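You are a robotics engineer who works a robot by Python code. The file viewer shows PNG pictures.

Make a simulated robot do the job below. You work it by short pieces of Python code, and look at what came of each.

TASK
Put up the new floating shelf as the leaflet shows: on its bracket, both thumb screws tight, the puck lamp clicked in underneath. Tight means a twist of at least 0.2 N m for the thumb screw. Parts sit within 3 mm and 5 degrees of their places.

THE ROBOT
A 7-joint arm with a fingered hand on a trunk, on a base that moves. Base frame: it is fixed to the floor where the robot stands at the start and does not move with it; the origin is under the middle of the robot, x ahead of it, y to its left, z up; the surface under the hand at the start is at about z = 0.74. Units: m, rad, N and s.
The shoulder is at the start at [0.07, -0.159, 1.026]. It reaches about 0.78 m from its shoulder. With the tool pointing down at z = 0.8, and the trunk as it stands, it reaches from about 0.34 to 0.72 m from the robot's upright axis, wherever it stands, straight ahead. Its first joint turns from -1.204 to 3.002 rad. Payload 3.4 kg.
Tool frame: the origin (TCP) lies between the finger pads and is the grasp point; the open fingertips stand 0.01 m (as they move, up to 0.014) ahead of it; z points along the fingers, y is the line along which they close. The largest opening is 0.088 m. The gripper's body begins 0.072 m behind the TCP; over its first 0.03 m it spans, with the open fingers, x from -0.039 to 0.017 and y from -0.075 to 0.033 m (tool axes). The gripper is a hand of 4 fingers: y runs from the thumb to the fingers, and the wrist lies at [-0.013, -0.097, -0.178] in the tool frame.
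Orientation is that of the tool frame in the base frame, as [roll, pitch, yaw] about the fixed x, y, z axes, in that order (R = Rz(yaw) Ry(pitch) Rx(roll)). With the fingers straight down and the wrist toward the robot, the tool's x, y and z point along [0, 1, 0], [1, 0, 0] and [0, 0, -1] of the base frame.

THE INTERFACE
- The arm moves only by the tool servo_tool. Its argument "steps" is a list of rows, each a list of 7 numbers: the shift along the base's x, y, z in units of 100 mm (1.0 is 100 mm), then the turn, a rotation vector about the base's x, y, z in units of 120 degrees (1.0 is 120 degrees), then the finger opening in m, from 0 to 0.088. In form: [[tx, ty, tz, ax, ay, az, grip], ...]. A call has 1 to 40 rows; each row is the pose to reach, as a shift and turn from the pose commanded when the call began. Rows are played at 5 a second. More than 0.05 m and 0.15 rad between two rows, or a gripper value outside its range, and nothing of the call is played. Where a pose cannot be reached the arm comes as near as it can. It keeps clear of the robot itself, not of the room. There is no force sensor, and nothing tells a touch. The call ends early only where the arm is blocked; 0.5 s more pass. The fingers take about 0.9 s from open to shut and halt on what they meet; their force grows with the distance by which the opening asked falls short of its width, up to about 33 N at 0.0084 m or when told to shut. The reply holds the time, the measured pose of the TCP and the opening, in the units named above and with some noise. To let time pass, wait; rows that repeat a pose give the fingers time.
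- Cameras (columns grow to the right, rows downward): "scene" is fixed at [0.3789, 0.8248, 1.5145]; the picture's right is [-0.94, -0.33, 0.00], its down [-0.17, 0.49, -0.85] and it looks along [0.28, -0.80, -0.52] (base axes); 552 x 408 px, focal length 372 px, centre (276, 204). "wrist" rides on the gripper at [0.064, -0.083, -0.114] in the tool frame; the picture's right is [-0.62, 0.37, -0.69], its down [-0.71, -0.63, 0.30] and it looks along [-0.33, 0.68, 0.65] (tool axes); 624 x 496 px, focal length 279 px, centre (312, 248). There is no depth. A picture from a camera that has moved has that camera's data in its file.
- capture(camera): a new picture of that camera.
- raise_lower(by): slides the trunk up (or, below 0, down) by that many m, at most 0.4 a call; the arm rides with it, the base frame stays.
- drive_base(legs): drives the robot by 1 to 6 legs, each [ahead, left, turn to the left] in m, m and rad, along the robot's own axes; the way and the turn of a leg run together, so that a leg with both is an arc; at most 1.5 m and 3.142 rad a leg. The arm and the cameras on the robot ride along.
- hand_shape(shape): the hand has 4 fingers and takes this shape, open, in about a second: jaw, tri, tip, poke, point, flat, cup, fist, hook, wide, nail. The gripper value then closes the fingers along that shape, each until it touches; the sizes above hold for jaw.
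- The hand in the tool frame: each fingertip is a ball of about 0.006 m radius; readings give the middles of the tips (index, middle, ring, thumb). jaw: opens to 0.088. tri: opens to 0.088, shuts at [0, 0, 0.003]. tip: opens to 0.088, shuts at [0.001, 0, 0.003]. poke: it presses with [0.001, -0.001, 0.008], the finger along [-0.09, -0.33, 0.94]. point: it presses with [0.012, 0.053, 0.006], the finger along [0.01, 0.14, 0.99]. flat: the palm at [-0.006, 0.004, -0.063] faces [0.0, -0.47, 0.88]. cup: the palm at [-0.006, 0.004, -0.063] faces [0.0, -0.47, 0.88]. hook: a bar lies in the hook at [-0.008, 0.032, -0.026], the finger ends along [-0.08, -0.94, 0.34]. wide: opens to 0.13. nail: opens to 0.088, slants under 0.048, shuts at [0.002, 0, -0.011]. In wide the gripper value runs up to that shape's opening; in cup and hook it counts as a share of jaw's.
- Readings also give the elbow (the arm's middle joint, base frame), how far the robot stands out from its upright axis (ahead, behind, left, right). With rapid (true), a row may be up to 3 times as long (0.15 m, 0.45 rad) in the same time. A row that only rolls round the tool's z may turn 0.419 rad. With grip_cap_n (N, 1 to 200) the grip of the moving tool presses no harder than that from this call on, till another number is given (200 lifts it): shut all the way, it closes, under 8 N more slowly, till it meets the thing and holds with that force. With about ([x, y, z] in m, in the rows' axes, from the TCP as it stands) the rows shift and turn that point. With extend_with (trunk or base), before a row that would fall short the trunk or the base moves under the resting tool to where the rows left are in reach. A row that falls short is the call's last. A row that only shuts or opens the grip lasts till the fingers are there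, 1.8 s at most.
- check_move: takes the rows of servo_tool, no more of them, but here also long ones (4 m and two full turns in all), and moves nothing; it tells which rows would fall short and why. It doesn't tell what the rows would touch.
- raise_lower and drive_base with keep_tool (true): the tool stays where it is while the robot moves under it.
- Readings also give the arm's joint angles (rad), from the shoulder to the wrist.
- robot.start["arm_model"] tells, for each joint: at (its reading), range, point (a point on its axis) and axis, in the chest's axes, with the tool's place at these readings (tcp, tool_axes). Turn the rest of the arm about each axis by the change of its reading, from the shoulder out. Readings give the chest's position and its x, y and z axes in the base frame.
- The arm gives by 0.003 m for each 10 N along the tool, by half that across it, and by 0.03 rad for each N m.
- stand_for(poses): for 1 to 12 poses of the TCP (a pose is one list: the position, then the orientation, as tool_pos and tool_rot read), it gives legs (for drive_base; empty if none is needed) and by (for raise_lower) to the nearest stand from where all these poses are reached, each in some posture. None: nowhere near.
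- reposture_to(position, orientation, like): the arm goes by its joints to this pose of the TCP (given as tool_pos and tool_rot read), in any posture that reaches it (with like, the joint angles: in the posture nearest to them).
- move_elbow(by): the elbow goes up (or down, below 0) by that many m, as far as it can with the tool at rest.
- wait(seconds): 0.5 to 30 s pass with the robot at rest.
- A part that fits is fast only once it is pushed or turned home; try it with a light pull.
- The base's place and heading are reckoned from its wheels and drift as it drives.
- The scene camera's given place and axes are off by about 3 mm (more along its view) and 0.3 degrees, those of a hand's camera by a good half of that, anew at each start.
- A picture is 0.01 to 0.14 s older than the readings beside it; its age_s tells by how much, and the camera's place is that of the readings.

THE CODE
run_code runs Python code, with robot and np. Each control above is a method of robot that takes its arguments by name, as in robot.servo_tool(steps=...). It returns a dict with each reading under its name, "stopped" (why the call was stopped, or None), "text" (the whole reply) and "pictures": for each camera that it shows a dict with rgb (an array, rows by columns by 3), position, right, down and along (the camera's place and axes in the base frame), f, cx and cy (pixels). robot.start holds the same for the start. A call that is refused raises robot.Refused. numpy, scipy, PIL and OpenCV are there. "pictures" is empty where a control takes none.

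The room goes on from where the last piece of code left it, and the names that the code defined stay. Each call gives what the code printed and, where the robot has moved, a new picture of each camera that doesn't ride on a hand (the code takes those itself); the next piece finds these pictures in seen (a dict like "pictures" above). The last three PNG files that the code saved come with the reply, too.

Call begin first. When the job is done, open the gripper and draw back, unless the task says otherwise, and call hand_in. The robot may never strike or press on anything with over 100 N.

Request:
begin()

```text
The code runs in /workdir/runs/start0.
time: 0.0
tool_pos: [0.4321, -0.3397, 1.3098]
tool_rot: [3.14, -0.001, 1.572]
opening: 0.0875
shape: jaw
fingertips: [[0.0046, 0.0482, 0.002], [-0.0088, 0.0505, 0.0024], [-0.0225, 0.0493, 0.0004], [-0.0005, -0.05, 0.0014]]
joint angles: [2.84, 0.175, -0.703, 0.531, 0.469, -1.721, -0.497]
elbow: [0.1707, -0.2274, 1.2798]
trunk travel left (down, up): [-0.649, 0.191]
robot x, y, heading: [-0.0004, 0.0012, -0.005]
stands out: [0.496, 0.225, 0.221, 0.4]
chest position: [0.0003, -0.0023, 1.027]
chest axes: [[1.0, 0.0, -0.0003], [0.0, 1.0, 0.0013], [0.0003, -0.0013, 1.0]]
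at 0 s; pictures: scene
```

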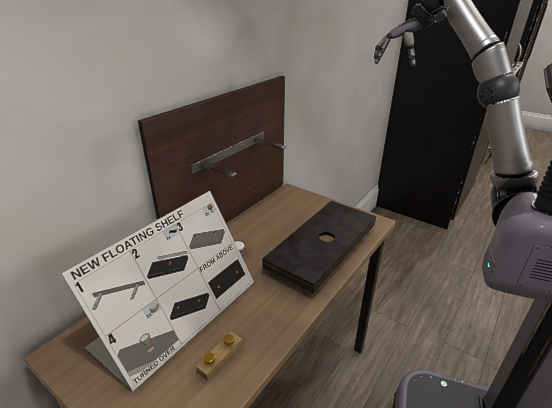

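```python
from PIL import Image
import numpy as np, cv2
print(robot.start.keys())
for k,v in robot.start.items():
    if k!='pictures': print(k, v)
r=robot.capture(camera='scene')
print(r.keys())
p=r['pictures']['scene']
print({k:v for k,v in p.items() if k!='rgb'})
Image.fromarray(p['rgb']).resize((1656,1224),Image.LANCZOS).save('s.png')
r=robot.capture(camera='wrist')
p=r['pictures']['wrist']
print({k:v for k,v in p.items() if k!='rgb'})
Image.fromarray(p['rgb']).resize((1248,992),Image.LANCZOS).save('w.png')
```

```text
dict_keys(['stopped', 'text', 'time', 'tool_pos', 'tool_rot', 'opening', 'shape', 'fingertips', 'joint angles', 'elbow', 'trunk travel left (down, up)', 'robot x, y, heading', 'stands out', 'chest position', 'chest axes', 'pictures', 'arm_model'])
stopped None
text time: 0.0
tool_pos: [0.4321, -0.3397, 1.3098]
tool_rot: [3.14, -0.001, 1.572]
opening: 0.0875
shape: jaw
fingertips: [[0.0046, 0.0482, 0.002], [-0.0088, 0.0505, 0.0024], [-0.0225, 0.0493, 0.0004], [-0.0005, -0.05, 0.0014]]
joint angles: [2.84, 0.175, -0.703, 0.531, 0.469, -1.721, -0.497]
elbow: [0.1707, -0.2274, 1.2798]
trunk travel left (down, up): [-0.649, 0.191]
robot x, y, heading: [-0.0004, 0.0012, -0.005]
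stands out: [0.496, 0.225, 0.221, 0.4]
chest position: [0.0003, -0.0023, 1.027]
chest axes: [[1.0, 0.0, -0.0003], [0.0, 1.0, 0.0013], [0.0003, -0.0013, 1.0]]
time 0.0
tool_pos [0.4321, -0.3397, 1.3098]
tool_rot [3.14, -0.001, 1.572]
opening 0.0875
shape jaw
fingertips [[0.0046, 0.0482, 0.002], [-0.0088, 0.0505, 0.0024], [-0.0225, 0.0493, 0.0004], [-0.0005, -0.05, 0.0014]]
joint angles [2.84, 0.175, -0.703, 0.531, 0.469, -1.721, -0.497]
elbow [0.1707, -0.2274, 1.2798]
trunk travel left (down, up) [-0.649, 0.191]
robot x, y, heading [-0.0004, 0.0012, -0.005]
stands out [0.496, 0.225, 0.221, 0.4]
chest position [0.0003, -0.0023, 1.027]
chest axes [[1.0, 0.0, -0.0003], [0.0, 1.0, 0.0013], [0.0003, -0.0013, 1.0]]
arm_model {'at': [2.84052, 0.17436, -0.70389, 0.53058, 0.47019, -1.72089, -0.49777], 'range': [[-1.15192, 2.96706], [-0.40143, 2.56563], [-2.56563, 2.56563], [0.03491, 2.51327], [-2.86234, 2.86234], [-2.00713, 2.00713], [-3.00197, 3.00197]], 'point': [[0.0697, -0.0908, 0.0004], [0.0697, -0.1575, 0.0005], [0.0942, -0.1719, 0.0794], [0.1712, -0.2239, 0.2542], [0.2147, -0.2547, 0.3361], [0.3347, -0.3484, 0.464], [0.3678, -0.3485, 0.4201]], 'axis': [[0.0, -1.0, 0.0013], [0.9551, -0.0004, -0.2964], [0.2919, -0.1722, 0.9408], [0.6573, 0.7507, -0.0665], [0.6033, -0.4713, 0.6433], [-0.3814, -0.879, -0.2862], [0.6023, -0.0014, -0.7983]], 'slides': [False, False, False, False, False, False, False], 'tcp': [0.4317, -0.3361, 0.2862], 'tool_axes': [[0.0004, 1.0, -0.0015], [1.0, -0.0004, 0.0006], [0.0006, -0.0015, -1.0]]}
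dict_keys(['stopped', 'text', 'taken', 'pictures'])
{'position': array([0.3789, 0.8248, 1.5145]), 'right': array([-0.943 , -0.3329,  0.    ]), 'down': array([-0.1738,  0.4924, -0.8528]), 'along': array([ 0.2839, -0.8042, -0.5222]), 'f': 371.5, 'cx': 276.0, 'cy': 204.0, 'age_s': 0.11}
{'position': array([ 0.3498, -0.2749,  1.4253]), 'right': array([ 0.3684, -0.6208,  0.692 ]), 'down': array([-0.63  , -0.7141, -0.3054]), 'along': array([ 0.6838, -0.3234, -0.6542]), 'f': 279.1, 'cx': 312.0, 'cy': 248.0, 'age_s': 0.127}
at 0 s; pictures: s.png, w.png
```

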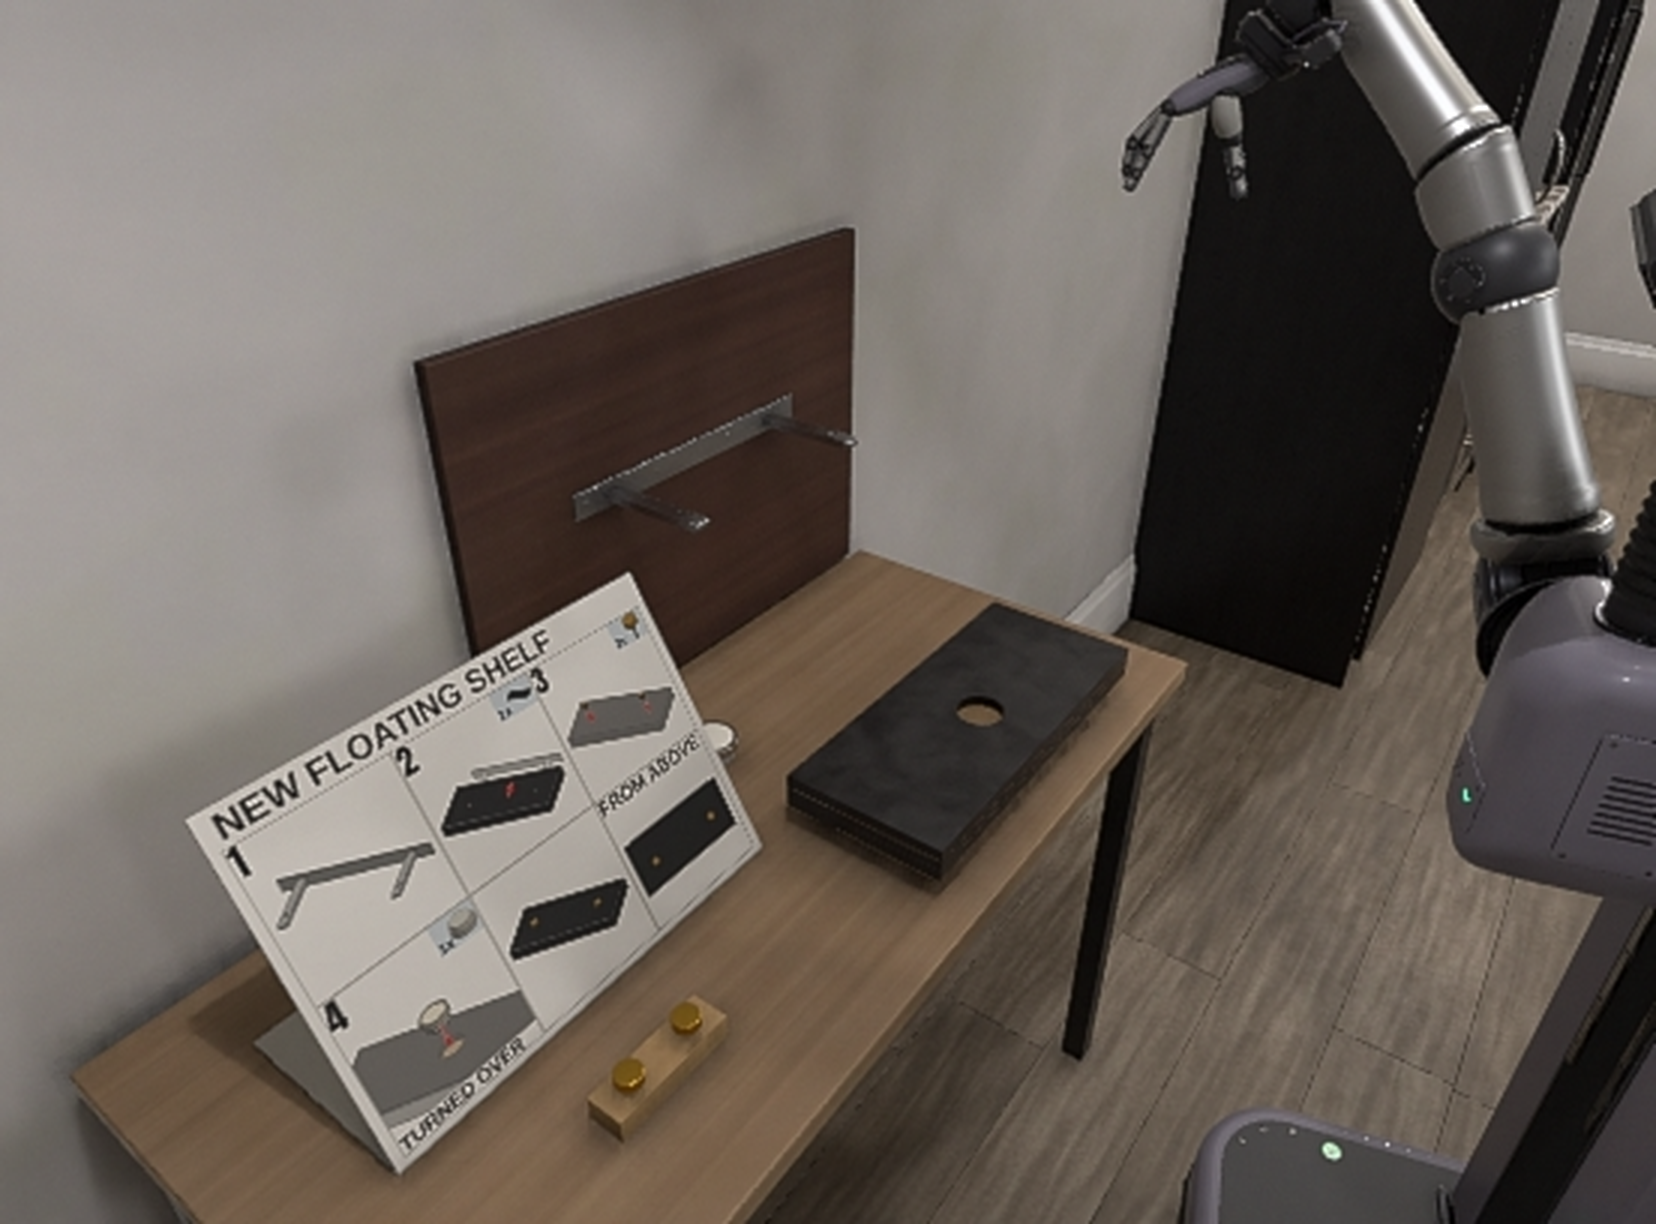

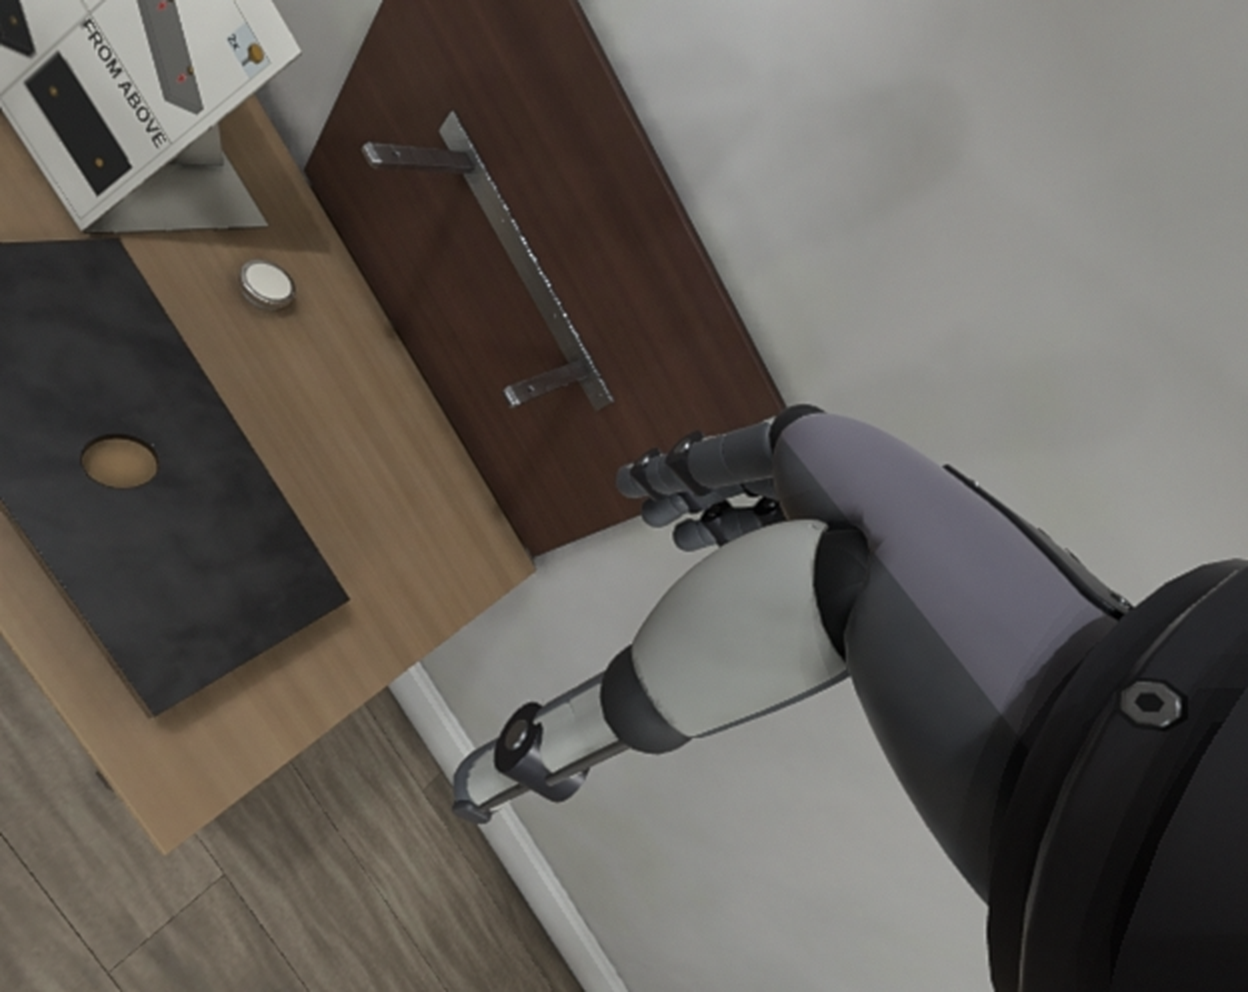

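```python
from scipy.spatial.transform import Rotation as Rot
import time, pickle
def cap(cam,n=1):
    ps=[robot.capture(camera=cam)['pictures'][cam] for _ in range(n)]
    p=dict(ps[-1]); p['rgb']=np.mean([q['rgb'].astype(float) for q in ps],0).round().astype(np.uint8)
    return p
def ray(p,u,v):
    d=np.array(p['along'])+np.array(p['right'])*(u-p['cx'])/p['f']+np.array(p['down'])*(v-p['cy'])/p['f']
    return np.array(p['position']),d/np.linalg.norm(d)
def onz(p,u,v,z):
    o,d=ray(p,u,v); return o+d*(z-o[2])/d[2]
def onplane(p,u,v,pt,n):
    o,d=ray(p,u,v); n=np.array(n,float); return o+d*((np.array(pt)-o)@n)/(d@n)
def proj(p,X):
    d=np.array(X)-np.array(p['position']); z=d@np.array(p['along'])
    return np.stack([p['cx']+p['f']*(d@np.array(p['right']))/z,p['cy']+p['f']*(d@np.array(p['down']))/z],-1)
def tri(obs):
    A=np.zeros((3,3));b=np.zeros(3)
    for p,u,v in obs:
        o,d=ray(p,u,v);M=np.eye(3)-np.outer(d,d);A+=M;b+=M@o
    X=np.linalg.solve(A,b)
    return X,[np.round(proj(p,X)-[u,v],1).tolist() for p,u,v in obs]
def save(p,name,s=2,box=None,gam=1.0):
    im=p['rgb'] if isinstance(p,dict) else p
    if gam!=1: im=(255*(im/255.)**gam).astype(np.uint8)
    im=Image.fromarray(im)
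    if box: im=im.crop(box)
    im.resize((int(im.width*s),int(im.height*s)),Image.BICUBIC).save(name)
np.set_printoptions(precision=4,suppress=True,linewidth=160)
S0=cap('scene',4);W0=cap('wrist',4)
for nm,s,w in [('shelf far R',(995,603),(349,600)),('shelf near R',(1127,648),(152,716)),('shelf far L',(788,775),(120,238)),('pocket',(980,710),(120,461)),('table farR',(862,550),(535,571)),('table nearR',(1186,664),(166,853)),('rodL tip',(703,520),(368,153)),('rodR tip',(852,440),(511,397)),('leaf TR',(631,572),(301,52)),('leaf BR',(761,848),(82,230)),('plate TL',(573,495),(453,112)),('plate TR',(791,394),(613,401)),('lamp',(716,736),(267,282))]:
    print(nm,*tri([(S0,s[0]/3,s[1]/3),(W0,w[0]/2,w[1]/2)]))
save(S0,'s.png',6,(50,180,270,400))
save(S0,'s2.png',7,(235,180,410,320),0.6)
```

```text
shelf far R [ 0.5785 -0.3644  0.8003] [[0.0, -0.0], [0.0, -0.0]]
shelf near R [ 0.4091 -0.3116  0.8024] [[0.7, 0.2], [1.5, -1.3]]
shelf far L [0.6999 0.0344 0.8047] [[-0.1, -0.1], [-0.1, 0.1]]
pocket [ 0.5443 -0.1356  0.8027] [[0.4, 0.2], [0.9, -0.5]]
table farR [ 0.8102 -0.5476  0.7401] [[0.1, 0.1], [0.1, -0.1]]
table nearR [ 0.3403 -0.4067  0.7352] [[0.3, 0.0], [0.5, -0.6]]
rodL tip [ 0.8234 -0.0653  1.0154] [[0.3, 0.4], [0.6, -0.4]]
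rodR tip [ 0.7517 -0.3145  1.0129] [[0.0, 0.0], [0.1, -0.0]]
leaf TR [0.8509 0.0365 1.0067] [[-0.0, -0.0], [0.0, 0.0]]
leaf BR [0.7106 0.0817 0.7461] [[0.1, 0.1], [0.3, -0.1]]
plate TL [ 0.9638 -0.0562  1.025 ] [[0.1, 0.2], [0.3, -0.2]]
plate TR [ 0.8588 -0.398   1.0257] [[0.0, 0.1], [0.1, -0.1]]
lamp [ 0.8134 -0.0416  0.7675] [[0.1, 0.1], [0.2, -0.1]]
at 0 s; pictures: s.png, s2.png
```

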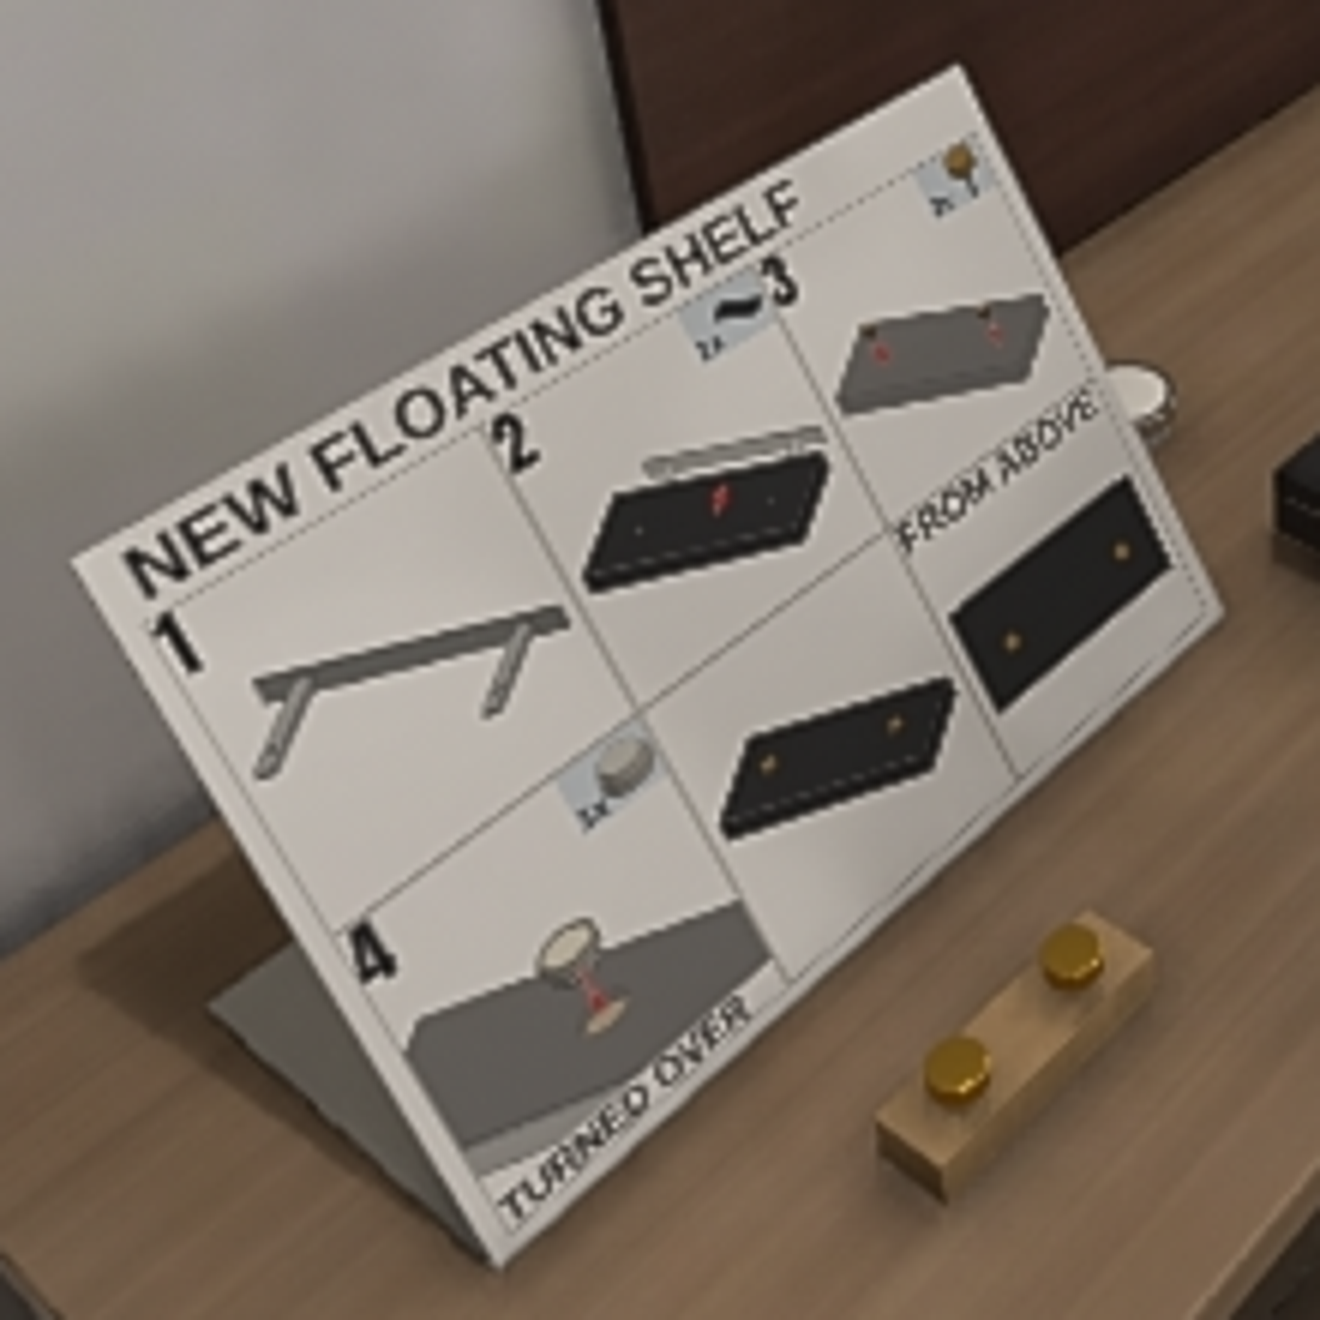

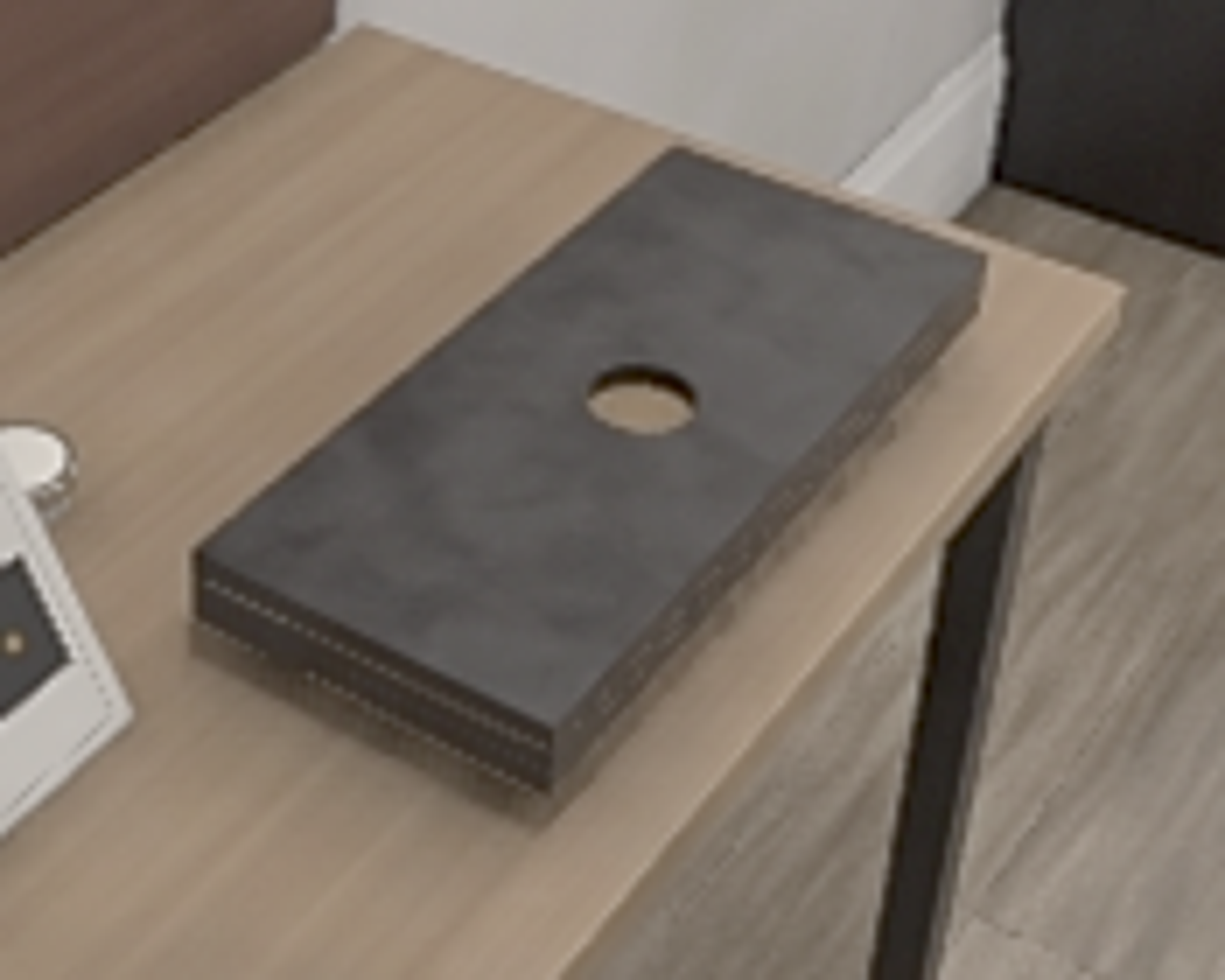

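```python
from scipy.optimize import least_squares
AM=robot.start['arm_model']
AT=np.array(AM['at']);RNG=np.array(AM['range']);PT=np.array(AM['point']);AX=np.array(AM['axis']);AX/=np.linalg.norm(AX,axis=1)[:,None]
TCP0=np.array(AM['tcp']);RT0=Rot.from_matrix(np.array(AM['tool_axes']).T).as_matrix()
def rv(v): return Rot.from_rotvec(v).as_matrix()
def rod(a,t):
    K=np.array([[0,-a[2],a[1]],[a[2],0,-a[0]],[-a[1],a[0],0]]);return np.eye(3)+np.sin(t)*K+(1-np.cos(t))*K@K
def fk(q,full=False):
    R=np.eye(3);t=np.zeros(3);pts=[];axs=[]
    for i in range(7):
        pts.append(R@PT[i]+t);axs.append(R@AX[i])
        Ri=rod(AX[i],q[i]-AT[i]);t=t+R@(PT[i]-Ri@PT[i]);R=R@Ri
    if full: return R@TCP0+t,R@RT0,np.array(pts),np.array(axs)
    return R@TCP0+t,R@RT0
ST={'last':robot.start}
def RR(r): return Rot.from_euler('xyz',r['tool_rot']).as_matrix()
def chest(r=None):
    r=r or ST['last']; return np.array(r['chest position']),Rot.from_matrix(np.array(r['chest axes']).T).as_matrix()
def eul(R): return Rot.from_matrix(R).as_euler('xyz').tolist()
r=robot.start
c,C=chest();p,R=fk(r['joint angles']);print(c+C@p,r['tool_pos'])
print(fk(np.zeros(7),True))
for i in range(7): print(RT0.T@(PT[i]-TCP0),RT0.T@AX[i])
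print(robot.check_move(steps=[[0,2,-1,0,0,0,0.088]]))
for nm,uv,z in [('scr1',(629/3,1073/3),.785),('scr2',(686/3,1016/3),.785),('leafBL',(398/3,1173/3),.742),('blk',(622/3,1140/3),.74),('tblFL',(72/3,1075/3),.74)]:
    X=onz(S0,*uv,z);print(nm,X,X[:2]@[0.956,-0.294],X[:2]@[0.294,0.956])
```

```text
[ 0.4322 -0.339   1.3122] [0.4321, -0.3397, 1.3098]
(array([ 0.0401, -0.1458, -0.7719]), array([[ 0.0001,  0.7988, -0.6017],
       [ 1.    , -0.0008, -0.001 ],
       [-0.0013, -0.6017, -0.7988]]), array([[ 0.0697, -0.0908,  0.0004],
       [ 0.0697, -0.1575,  0.0005],
       [ 0.0697, -0.1576, -0.0834],
       [ 0.0412, -0.1579, -0.2793],
       [ 0.0697, -0.158 , -0.3727],
       [ 0.0697, -0.1582, -0.5716],
       [ 0.0697, -0.1583, -0.6265]]), array([[ 0.    , -1.    ,  0.0013],
       [-1.    , -0.    , -0.0002],
       [ 0.0002, -0.0012, -1.    ],
       [ 0.    ,  1.    , -0.0013],
       [ 0.0002, -0.0013, -1.    ],
       [ 0.0001, -1.    ,  0.0013],
       [ 0.0002, -0.0012, -1.    ]]))
[ 0.2456 -0.3623  0.2852] [-1.      0.0004  0.0002]
[ 0.1789 -0.3622  0.2852] [0.0004 0.9549 0.297 ]
[ 0.1644 -0.3377  0.2064] [-0.1735  0.2925 -0.9404]
[ 0.1121 -0.2606  0.0317] [0.7511 0.657  0.0658]
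[ 0.0812 -0.217  -0.0502] [-0.472   0.6039 -0.6423]
[-0.0126 -0.0969 -0.1778] [-0.8787 -0.3812  0.2873]
[-0.0126 -0.0638 -0.1339] [0.     0.6018 0.7986]
{'stopped': None, 'text': 'every row is in reach\nfingertips at the last pose, as now bent (base frame): [[0.481, -0.133, 1.209], [0.482, -0.147, 1.208], [0.482, -0.161, 1.211], [0.382, -0.138, 1.21]]', 'every row is in reach': '', 'fingertips at the last pose, as now bent (base frame)': [[0.481, -0.133, 1.209], [0.482, -0.147, 1.208], [0.482, -0.161, 1.211], [0.382, -0.138, 1.21]], 'pictures': {}}
scr1 [0.6961 0.3737 0.785 ] 0.5555682049736819 0.5618637879332014
scr2 [0.6782 0.313  0.785 ] 0.5563211909314728 0.4985704257155488
leafBL [0.8338 0.4774 0.742 ] 0.656728451175132 0.7015070225769928
blk [0.6932 0.3988 0.74  ] 0.5454320114056949 0.5850990233860937
tblFL [1.1312 0.4945 0.74  ] 0.9360576798022354 0.8052887868613157
at 0 s; pictures: scene
```

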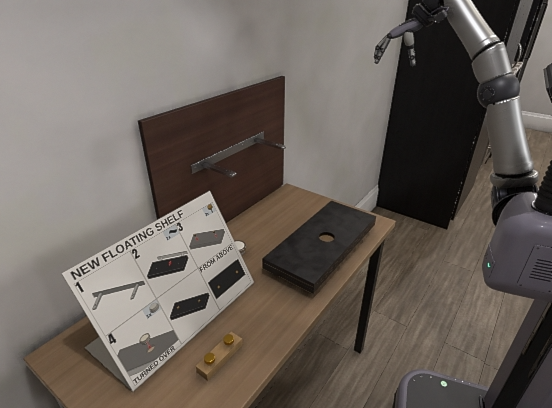

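```python
TH=np.radians(-17.05); T=rv([0,0,TH])   # table frame -> base
def B(p): return T@np.array(p,float)
def U(p): return np.array(p,float)@T
CMD={'p':np.array(robot.start['tool_pos']),'R':RR(robot.start),'g':0.088}
def upd(r,show=True):
    ST['last']=r
    if show:
        print('t',r.get('time'),'stop',r['stopped'],'posT',U(r['tool_pos']),'err mm',np.round(1000*U(np.array(r['tool_pos'])-CMD['p']),1),'rerr deg',np.round(np.degrees(U(Rot.from_matrix(RR(r)@CMD['R'].T).as_rotvec())),1),'open',r['opening'],'q',np.round(r['joint angles'],2))
    return r
def sync(r=None):
    r=r or ST['last']; CMD['p']=np.array(r['tool_pos']);CMD['R']=RR(r)
def interp(p0,R0,g0,p1,R1,g1,step,rstep):
    w=Rot.from_matrix(R1@R0.T).as_rotvec()
    n=max(1,int(np.ceil(max(np.linalg.norm(p1-p0)/step,np.linalg.norm(w)/rstep)-1e-9)))
    return [(p0+(p1-p0)*k/n,rv(w*k/n)@R0,g0+(g1-g0)*k/n) for k in range(1,n+1)]
def rows(ps):
    return [list(map(float,np.r_[(p-CMD['p'])*10,Rot.from_matrix(R@CMD['R'].T).as_rotvec()/np.radians(120),min(max(g,0),0.13)])) for p,R,g in ps]
def play(ps,show=True,**kw):
    # ps in base frame
    while ps:
        n=0
        for p,R,g in ps[:40]:
            if np.linalg.norm(Rot.from_matrix(R@CMD['R'].T).as_rotvec())>2.9: break
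            n+=1
        ch,ps=ps[:n],ps[n:]
        r=robot.servo_tool(steps=rows(ch),**kw)
        CMD['p'],CMD['R'],CMD['g']=ch[-1]
        upd(r,show and (not ps or bool(r['stopped'])))
        if r['stopped']:
            print(r['text']); sync(r); return r
    return r
def path(wps,step=0.03,rstep=0.1):
    # waypoints in table frame (p,R,g), None = keep
    p0,R0,g0=CMD['p'],CMD['R'],CMD['g'];out=[]
    for w in wps:
        w=list(w)+[None]*(3-len(w))
        p1=p0 if w[0] is None else B(w[0]);R1=R0 if w[1] is None else T@w[1];g1=g0 if w[2] is None else w[2]
        out+=interp(p0,R0,g0,p1,R1,g1,step,rstep);p0,R0,g0=p1,R1,g1
    return out
def go(p=None,R=None,g=None,step=0.03,rstep=0.1,**kw): return play(path([(p,R,g)],step,rstep),**kw)
def chk(wps):
    ps=path(wps,10,1.5); return robot.check_move(steps=rows(ps))['text']
def cur(): return U(CMD['p']),T.T@CMD['R']
def meas(r=None):
    r=r or ST['last']; return U(r['tool_pos']),T.T@RR(r)
def toT(p):
    q=dict(p)
    for k in ['position','right','down','along']: q[k]=U(p[k])
    return q
def capT(cam,n=1): return toT(cap(cam,n))
S0T=toT(S0);W0T=toT(W0)
R0=RR(robot.start)
CP=R0.T@(W0['position']-np.array(robot.start['tool_pos']));CR=R0.T@np.array([W0['right'],W0['down'],W0['along']]).T
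CR=Rot.from_matrix(CR).as_matrix()
print(CP,CR)
def nrm(v): v=np.array(v,float);return v/np.linalg.norm(v)
def Rzy(z,y):
    z=nrm(z);y=np.array(y,float);y=nrm(y-z*(y@z));return np.array([np.cross(y,z),y,z]).T
def ik(p,R,q0,ch=None,w=0.01):
    # table frame; ch=(pos,R) of chest in table frame
    if ch is None:
        c,C=chest();ch=(U(c),T.T@C)
    pl=ch[1].T@(np.array(p)-ch[0]);Rl=ch[1].T@R
    def f(q):
        a,b=fk(q);return np.r_[(a-pl)*5,Rot.from_matrix(b@Rl.T).as_rotvec(),w*(q-q0)]
    s=least_squares(f,np.clip(q0,RNG[:,0]+.051,RNG[:,1]-.051),bounds=(RNG[:,0]+.05,RNG[:,1]-.05),max_nfev=60)
    e=f(s.x);return s.x,np.linalg.norm(e[:3])/5,np.linalg.norm(e[3:6])
def armpts(q,ch=None):
    if ch is None:
        c,C=chest();ch=(U(c),T.T@C)
    a,b,pts,axs=fk(q,True);return ch[0]+pts@ch[1].T
def camof(p,R):
    M=R@CR;return dict(position=np.array(p)+R@CP,right=M[:,0],down=M[:,1],along=M[:,2],f=279.1,cx=312.,cy=248.)
def aim(campos,target,px=(200,200),Rref=None):
    # minimal rotation from Rref so that target is seen at px
    Rref=cur()[1] if Rref is None else Rref
    d=nrm(Rref@CR@[(px[0]-312)/279.1,(px[1]-248)/279.1,1]);t=nrm(np.array(target)-campos)
    ax=np.cross(d,t);R=rv(nrm(ax)*np.arctan2(np.linalg.norm(ax),d@t))@Rref
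    return np.array(campos)-R@CP,R
p,R=aim(np.array([0.47,0.38,1.10]),[0.72,0.49,0.87],(190,190))
print(p,R,cur());print(chk([(p,R)]))
q,e1,e2=ik(p,R,np.array(ST['last']['joint angles']));print(q,e1,e2,armpts(q))
```

```text
[ 0.065  -0.082  -0.1156] [[-0.6206 -0.7137 -0.3249]
 [ 0.3687 -0.6313  0.6823]
 [-0.692   0.3036  0.6549]]
[0.5903 0.3495 1.0056] [[-0.2835  0.9337  0.2187]
 [ 0.9588  0.2716  0.083 ]
 [ 0.0181  0.2333 -0.9722]] (array([ 0.5127, -0.1981,  1.3098]), array([[-0.2944,  0.9557,  0.0012],
       [ 0.9557,  0.2944,  0.0014],
       [ 0.001 ,  0.0016, -1.    ]]))
every row is in reach
fingertips at the last pose, as now bent (base frame): [[0.715, 0.167, 1.017], [0.716, 0.153, 1.016], [0.715, 0.139, 1.018], [0.618, 0.163, 0.995]]
[ 2.0194 -0.3514  0.9795  0.5269 -1.4071 -1.0003  0.9738] 0.0007403312144176656 0.0033358226357136653 [[ 0.0942 -0.0685  1.0273]
 [ 0.1138 -0.1322  1.0273]
 [ 0.1731 -0.0838  1.0614]
 [ 0.3049  0.0504  1.1232]
 [ 0.3668  0.1218  1.148 ]
 [ 0.4641  0.2951  1.1552]
 [ 0.5046  0.3079  1.1204]]
at 0 s; pictures: scene
```

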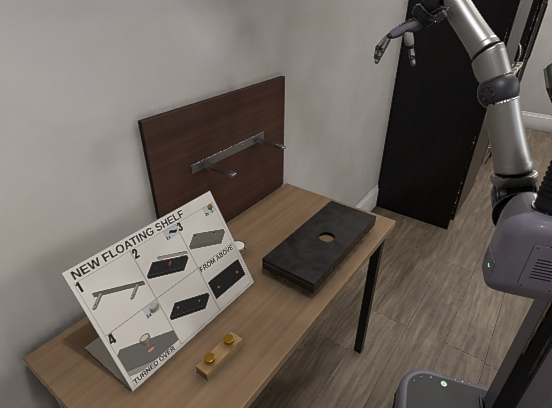

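```python
def level(p,s=1.0,up=(0,0,1),size=None):
    # rotate the picture so that 'up' is up
    up=np.array(up,float);a=np.degrees(np.arctan2(up@p['right'],-(up@p['down'])))
    im=Image.fromarray(p['rgb']);im=im.resize((int(im.width*s),int(im.height*s)),Image.BICUBIC)
    return im.rotate(a,Image.BICUBIC,expand=True)
def ortho(p,o,ex,ey,w,h,res=0.0005,gam=1.0):
    # picture of the plane through o (centre), ex to the right, ey up
    xs=(np.arange(int(w/res))+.5)*res-w/2;ys=h/2-(np.arange(int(h/res))+.5)*res
    X=np.array(o)+xs[None,:,None]*np.array(ex)+ys[:,None,None]*np.array(ey)
    uv=proj(p,X).astype(np.float32)-0.5
    im=cv2.remap(p['rgb'],uv[...,0],uv[...,1],cv2.INTER_CUBIC)
    if gam!=1: im=(255*(im/255.)**gam).astype(np.uint8)
    return im
go([0.55,0.10,1.15],R)
W1=capT('wrist',3);save(W1,'w1.png')
go(p,R)
W2=capT('wrist',3);save(W2,'w2.png')
ey=nrm([0.803-0.655,0,1.0067-0.7461])
Image.fromarray(ortho(W2,[0.729,0.495,0.876],[0,-1,0],ey,0.46,0.34,0.0003)).save('leaf.png')
```

```text
t 5.8 stop None posT [0.5505 0.1021 1.1517] err mm [0.5 2.1 1.7] rerr deg [-0.2  0.2 -0.1] open 0.0875 q [ 2.52  0.55  1.17  1.52 -1.48 -1.21  0.96]
t 8.5 stop None posT [0.5898 0.3525 1.0049] err mm [-0.5  3.  -0.7] rerr deg [-0.2  0.2 -0.1] open 0.0875 q [ 1.97 -0.37  1.11  0.45 -1.53 -1.05  0.94]
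at 8 s; pictures: scene, w1.png, w2.png, leaf.png
```

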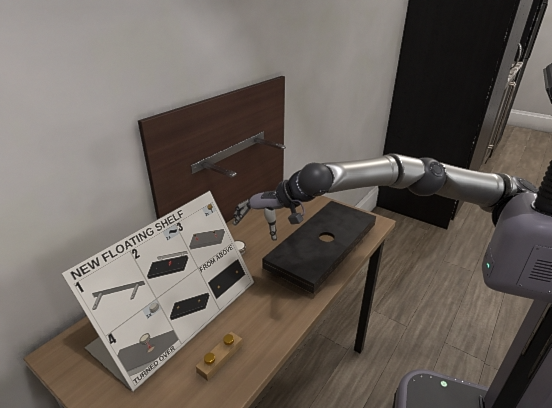

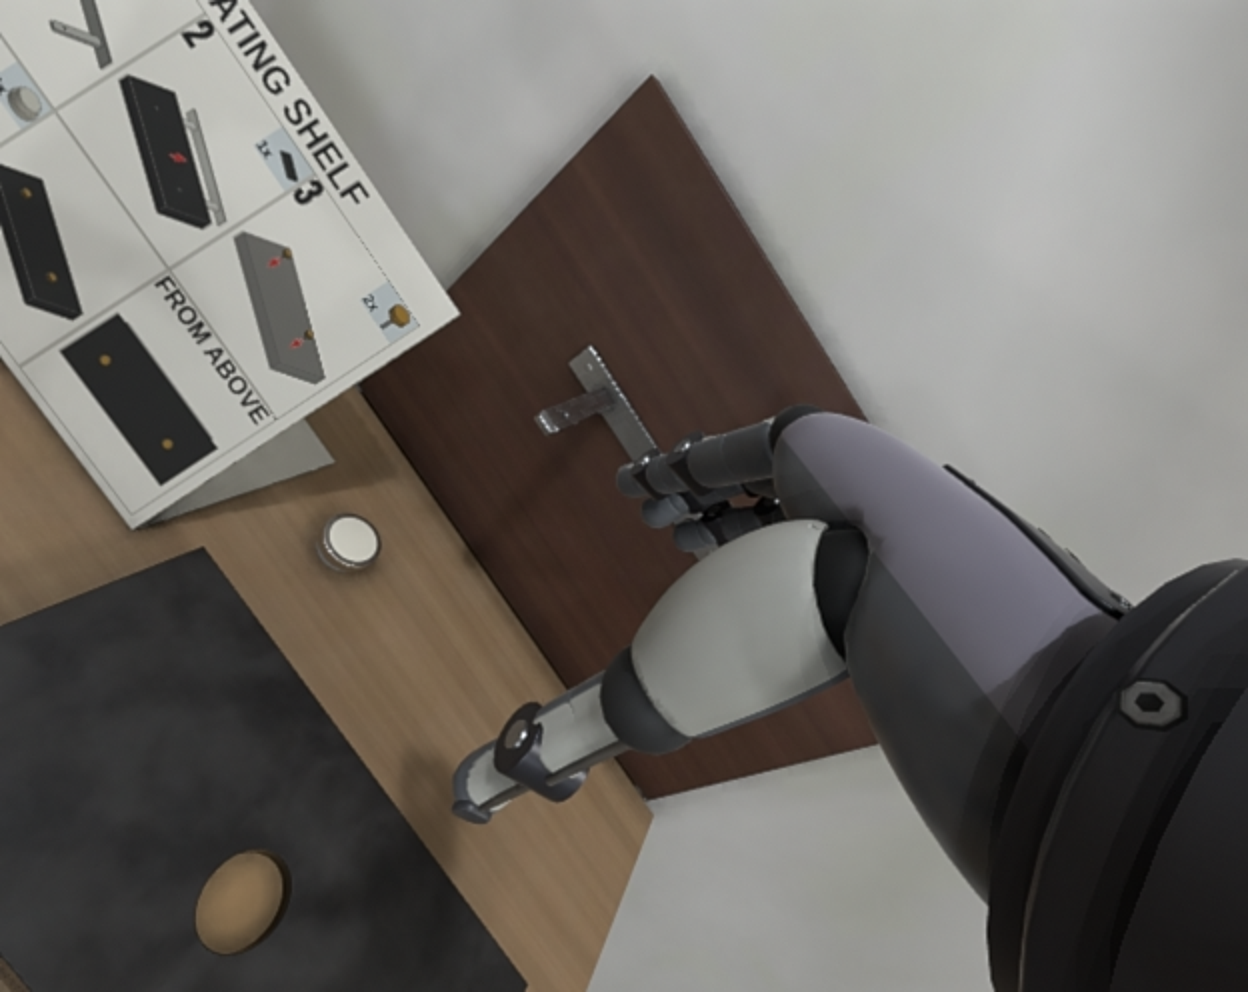

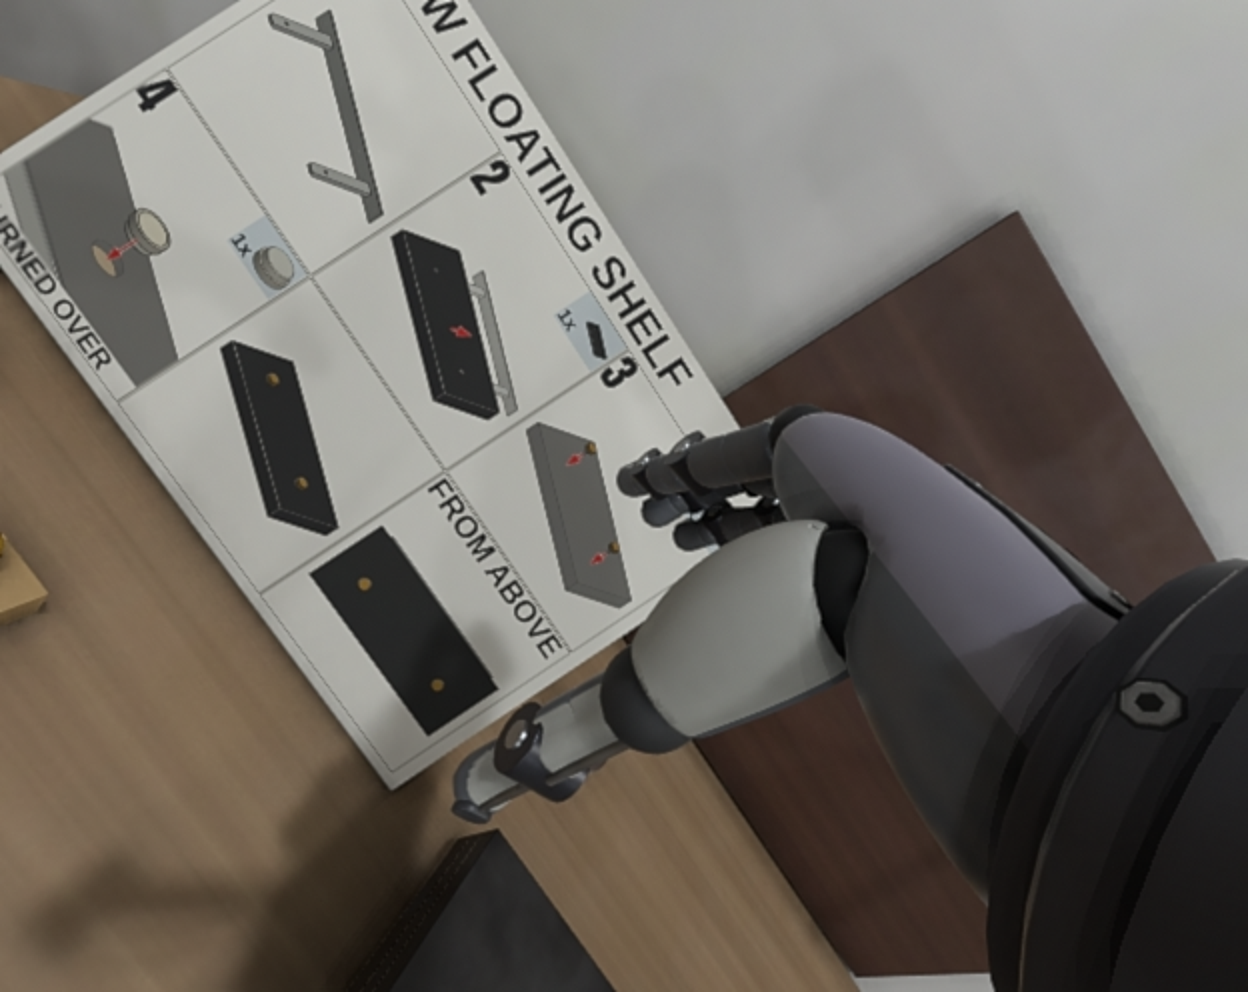

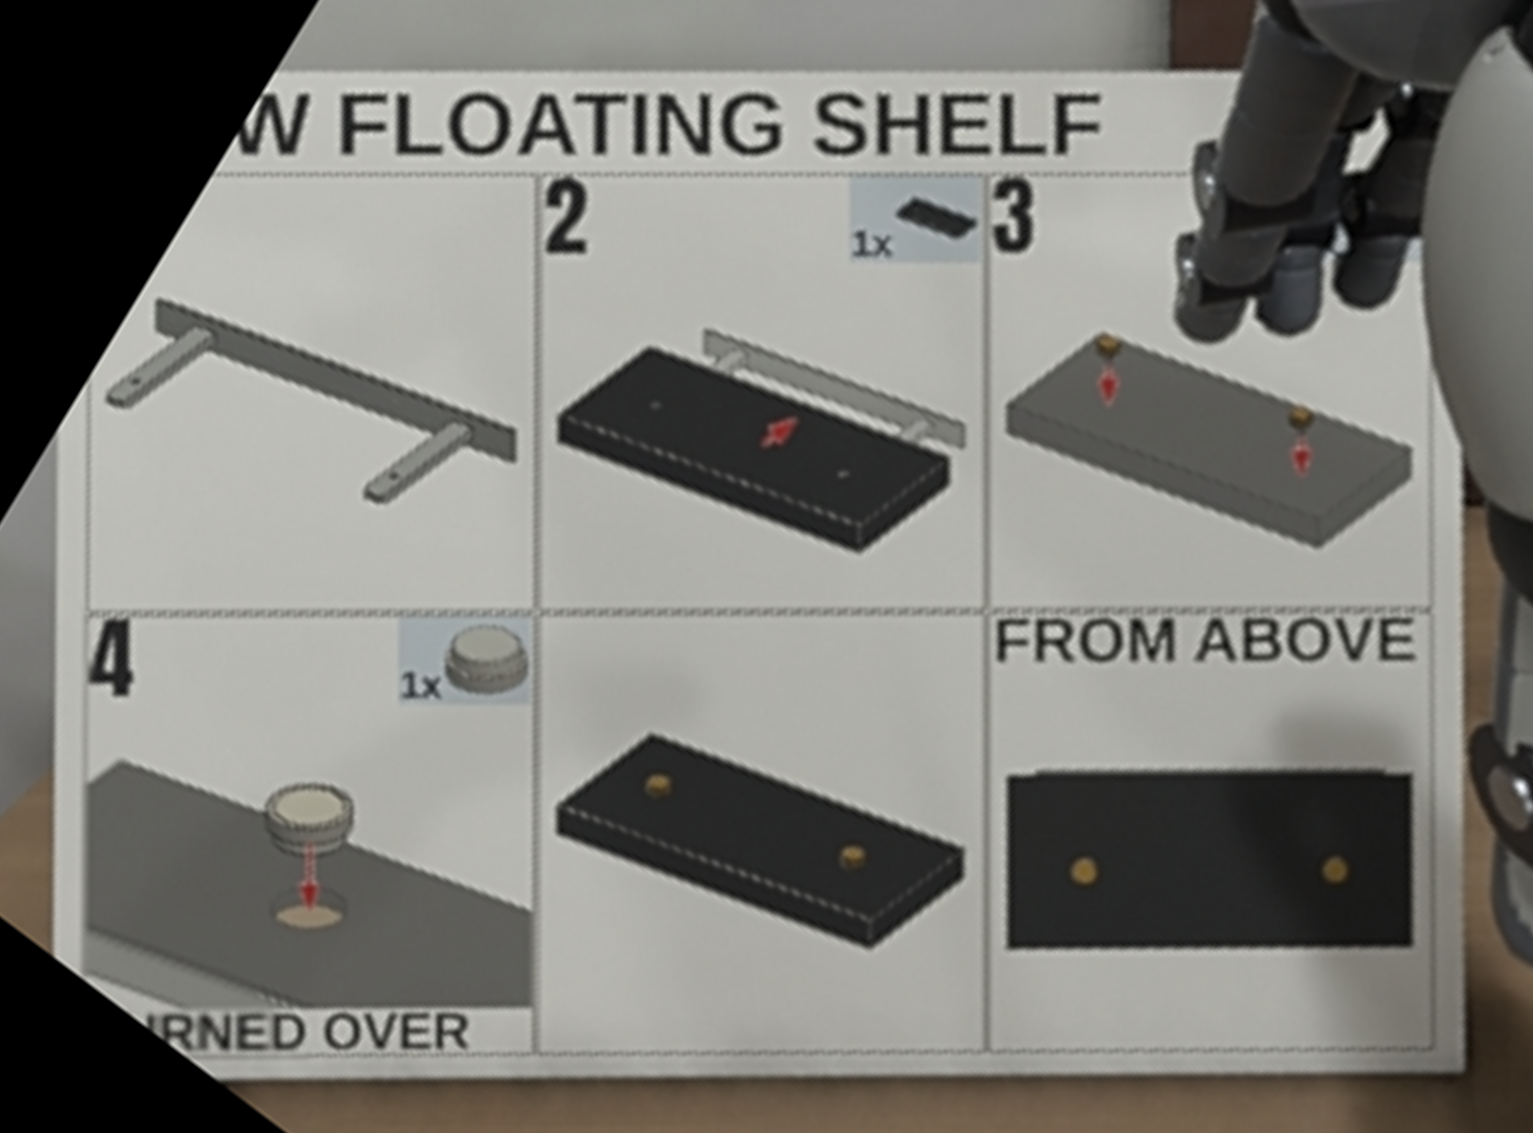

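```python
Rd=Rzy([0,0,-1],[1,0,0])
def trypose(p,R):
    q,e1,e2=ik(p,R,np.array(ST['last']['joint angles']));print('p',p,'q',np.round(q,2),round(e1,4),round(e2,3),'\n elbow',armpts(q)[3],'wrist',armpts(q)[5])
p,R=aim(np.array([0.60,0.16,0.96]),[0.79,0.199,0.755],(220,270),Rd);print(R);trypose(p,R);print(chk([(p,R)]))
p2,R2=aim(np.array([0.66,0.14,1.16]),[0.85,0.18,1.012],(250,200),Rd);print(R2);trypose(p2,R2);print(chk([(p2,R2)]))
```

```text
[[-0.2077  0.9566  0.2044]
 [ 0.9533  0.1512  0.2613]
 [ 0.2191  0.2491 -0.9434]]
p [0.7156 0.1406 0.8572] q [ 1.83  0.39  0.98  1.12 -1.94 -0.54  1.33] 0.0 0.0 
 elbow [ 0.3901 -0.133   1.0778] wrist [0.5893 0.0675 0.9981]
every row is in reach
fingertips at the last pose, as now bent (base frame): [[0.773, -0.075, 0.87], [0.773, -0.089, 0.866], [0.771, -0.103, 0.866], [0.678, -0.067, 0.845]]
[[-0.1722  0.975   0.1402]
 [ 0.9744  0.1478  0.1693]
 [ 0.1444  0.1658 -0.9755]]
p [0.7674 0.1083 1.0515] q [ 1.9   0.07  1.28  0.2  -1.35 -0.98  0.33] 0.0105 0.048 
 elbow [ 0.368  -0.0436  1.11  ] wrist [0.6335 0.0464 1.1975]
would fall short: row 1 (row 1: the arm is stretched; short by 0.076 m and 0.035 rad; the last pose is in reach with the trunk moved by 0.1 m; with extend_with the robot looks for a place from which the rows are in reach)
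fingertips at the last pose, as now bent (base frame): [[0.814, -0.122, 1.06], [0.814, -0.136, 1.057], [0.811, -0.15, 1.058], [0.717, -0.112, 1.044]]
at 8 s; pictures: scene
```

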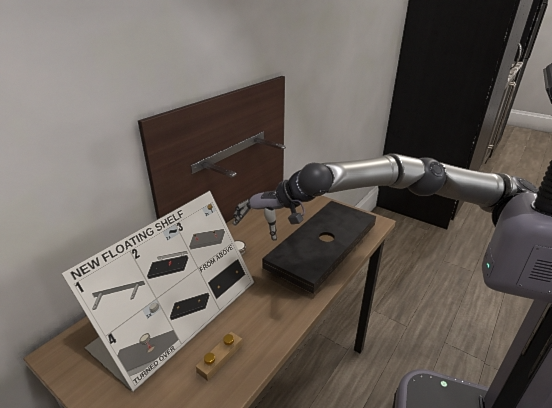

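```python
play(path([([0.60,0.15,0.98],R),(p,R)]))
W3=capT('wrist',4);save(W3,'w3.png')
c=proj(W3,[0.79,0.199,0.755]);print(c)
save(W3,'w3c.png',8,(int(c[0])-60,int(c[1])-60,int(c[0])+60,int(c[1])+60))
print(ST['last']['text'])
```

```text
t 11.7 stop None posT [0.7126 0.1425 0.8588] err mm [-3.   1.9  1.6] rerr deg [-0.2 -0.1  0. ] open 0.0875 q [ 1.89  0.34  0.86  1.13 -1.88 -0.5   1.39]
[222.1495 269.3391]
time: 11.7
tool_pos: [0.7231, -0.0727, 0.8588]
tool_rot: [2.883, -0.218, 1.488]
opening: 0.0875
shape: jaw
fingertips: [[0.0046, 0.0482, 0.002], [-0.0088, 0.0505, 0.0024], [-0.0225, 0.0493, 0.0004], [-0.0005, -0.05, 0.0014]]
joint angles: [1.887, 0.344, 0.859, 1.126, -1.885, -0.499, 1.389]
elbow: [0.3309, -0.2313, 1.0882]
joints allow a turn about the tool's z of: [1.047, -0.175]
trunk travel left (down, up): [-0.649, 0.191]
robot x, y, heading: [-0.0004, 0.0012, -0.005]
stands out: [0.782, 0.225, 0.222, 0.311]
chest position: [0.0016, -0.0017, 1.0265]
chest axes: [[1.0, 0.0, -0.0009], [0.0, 1.0, 0.001], [0.0009, -0.001, 1.0]]
at 12 s; pictures: scene, w3.png, w3c.png
```

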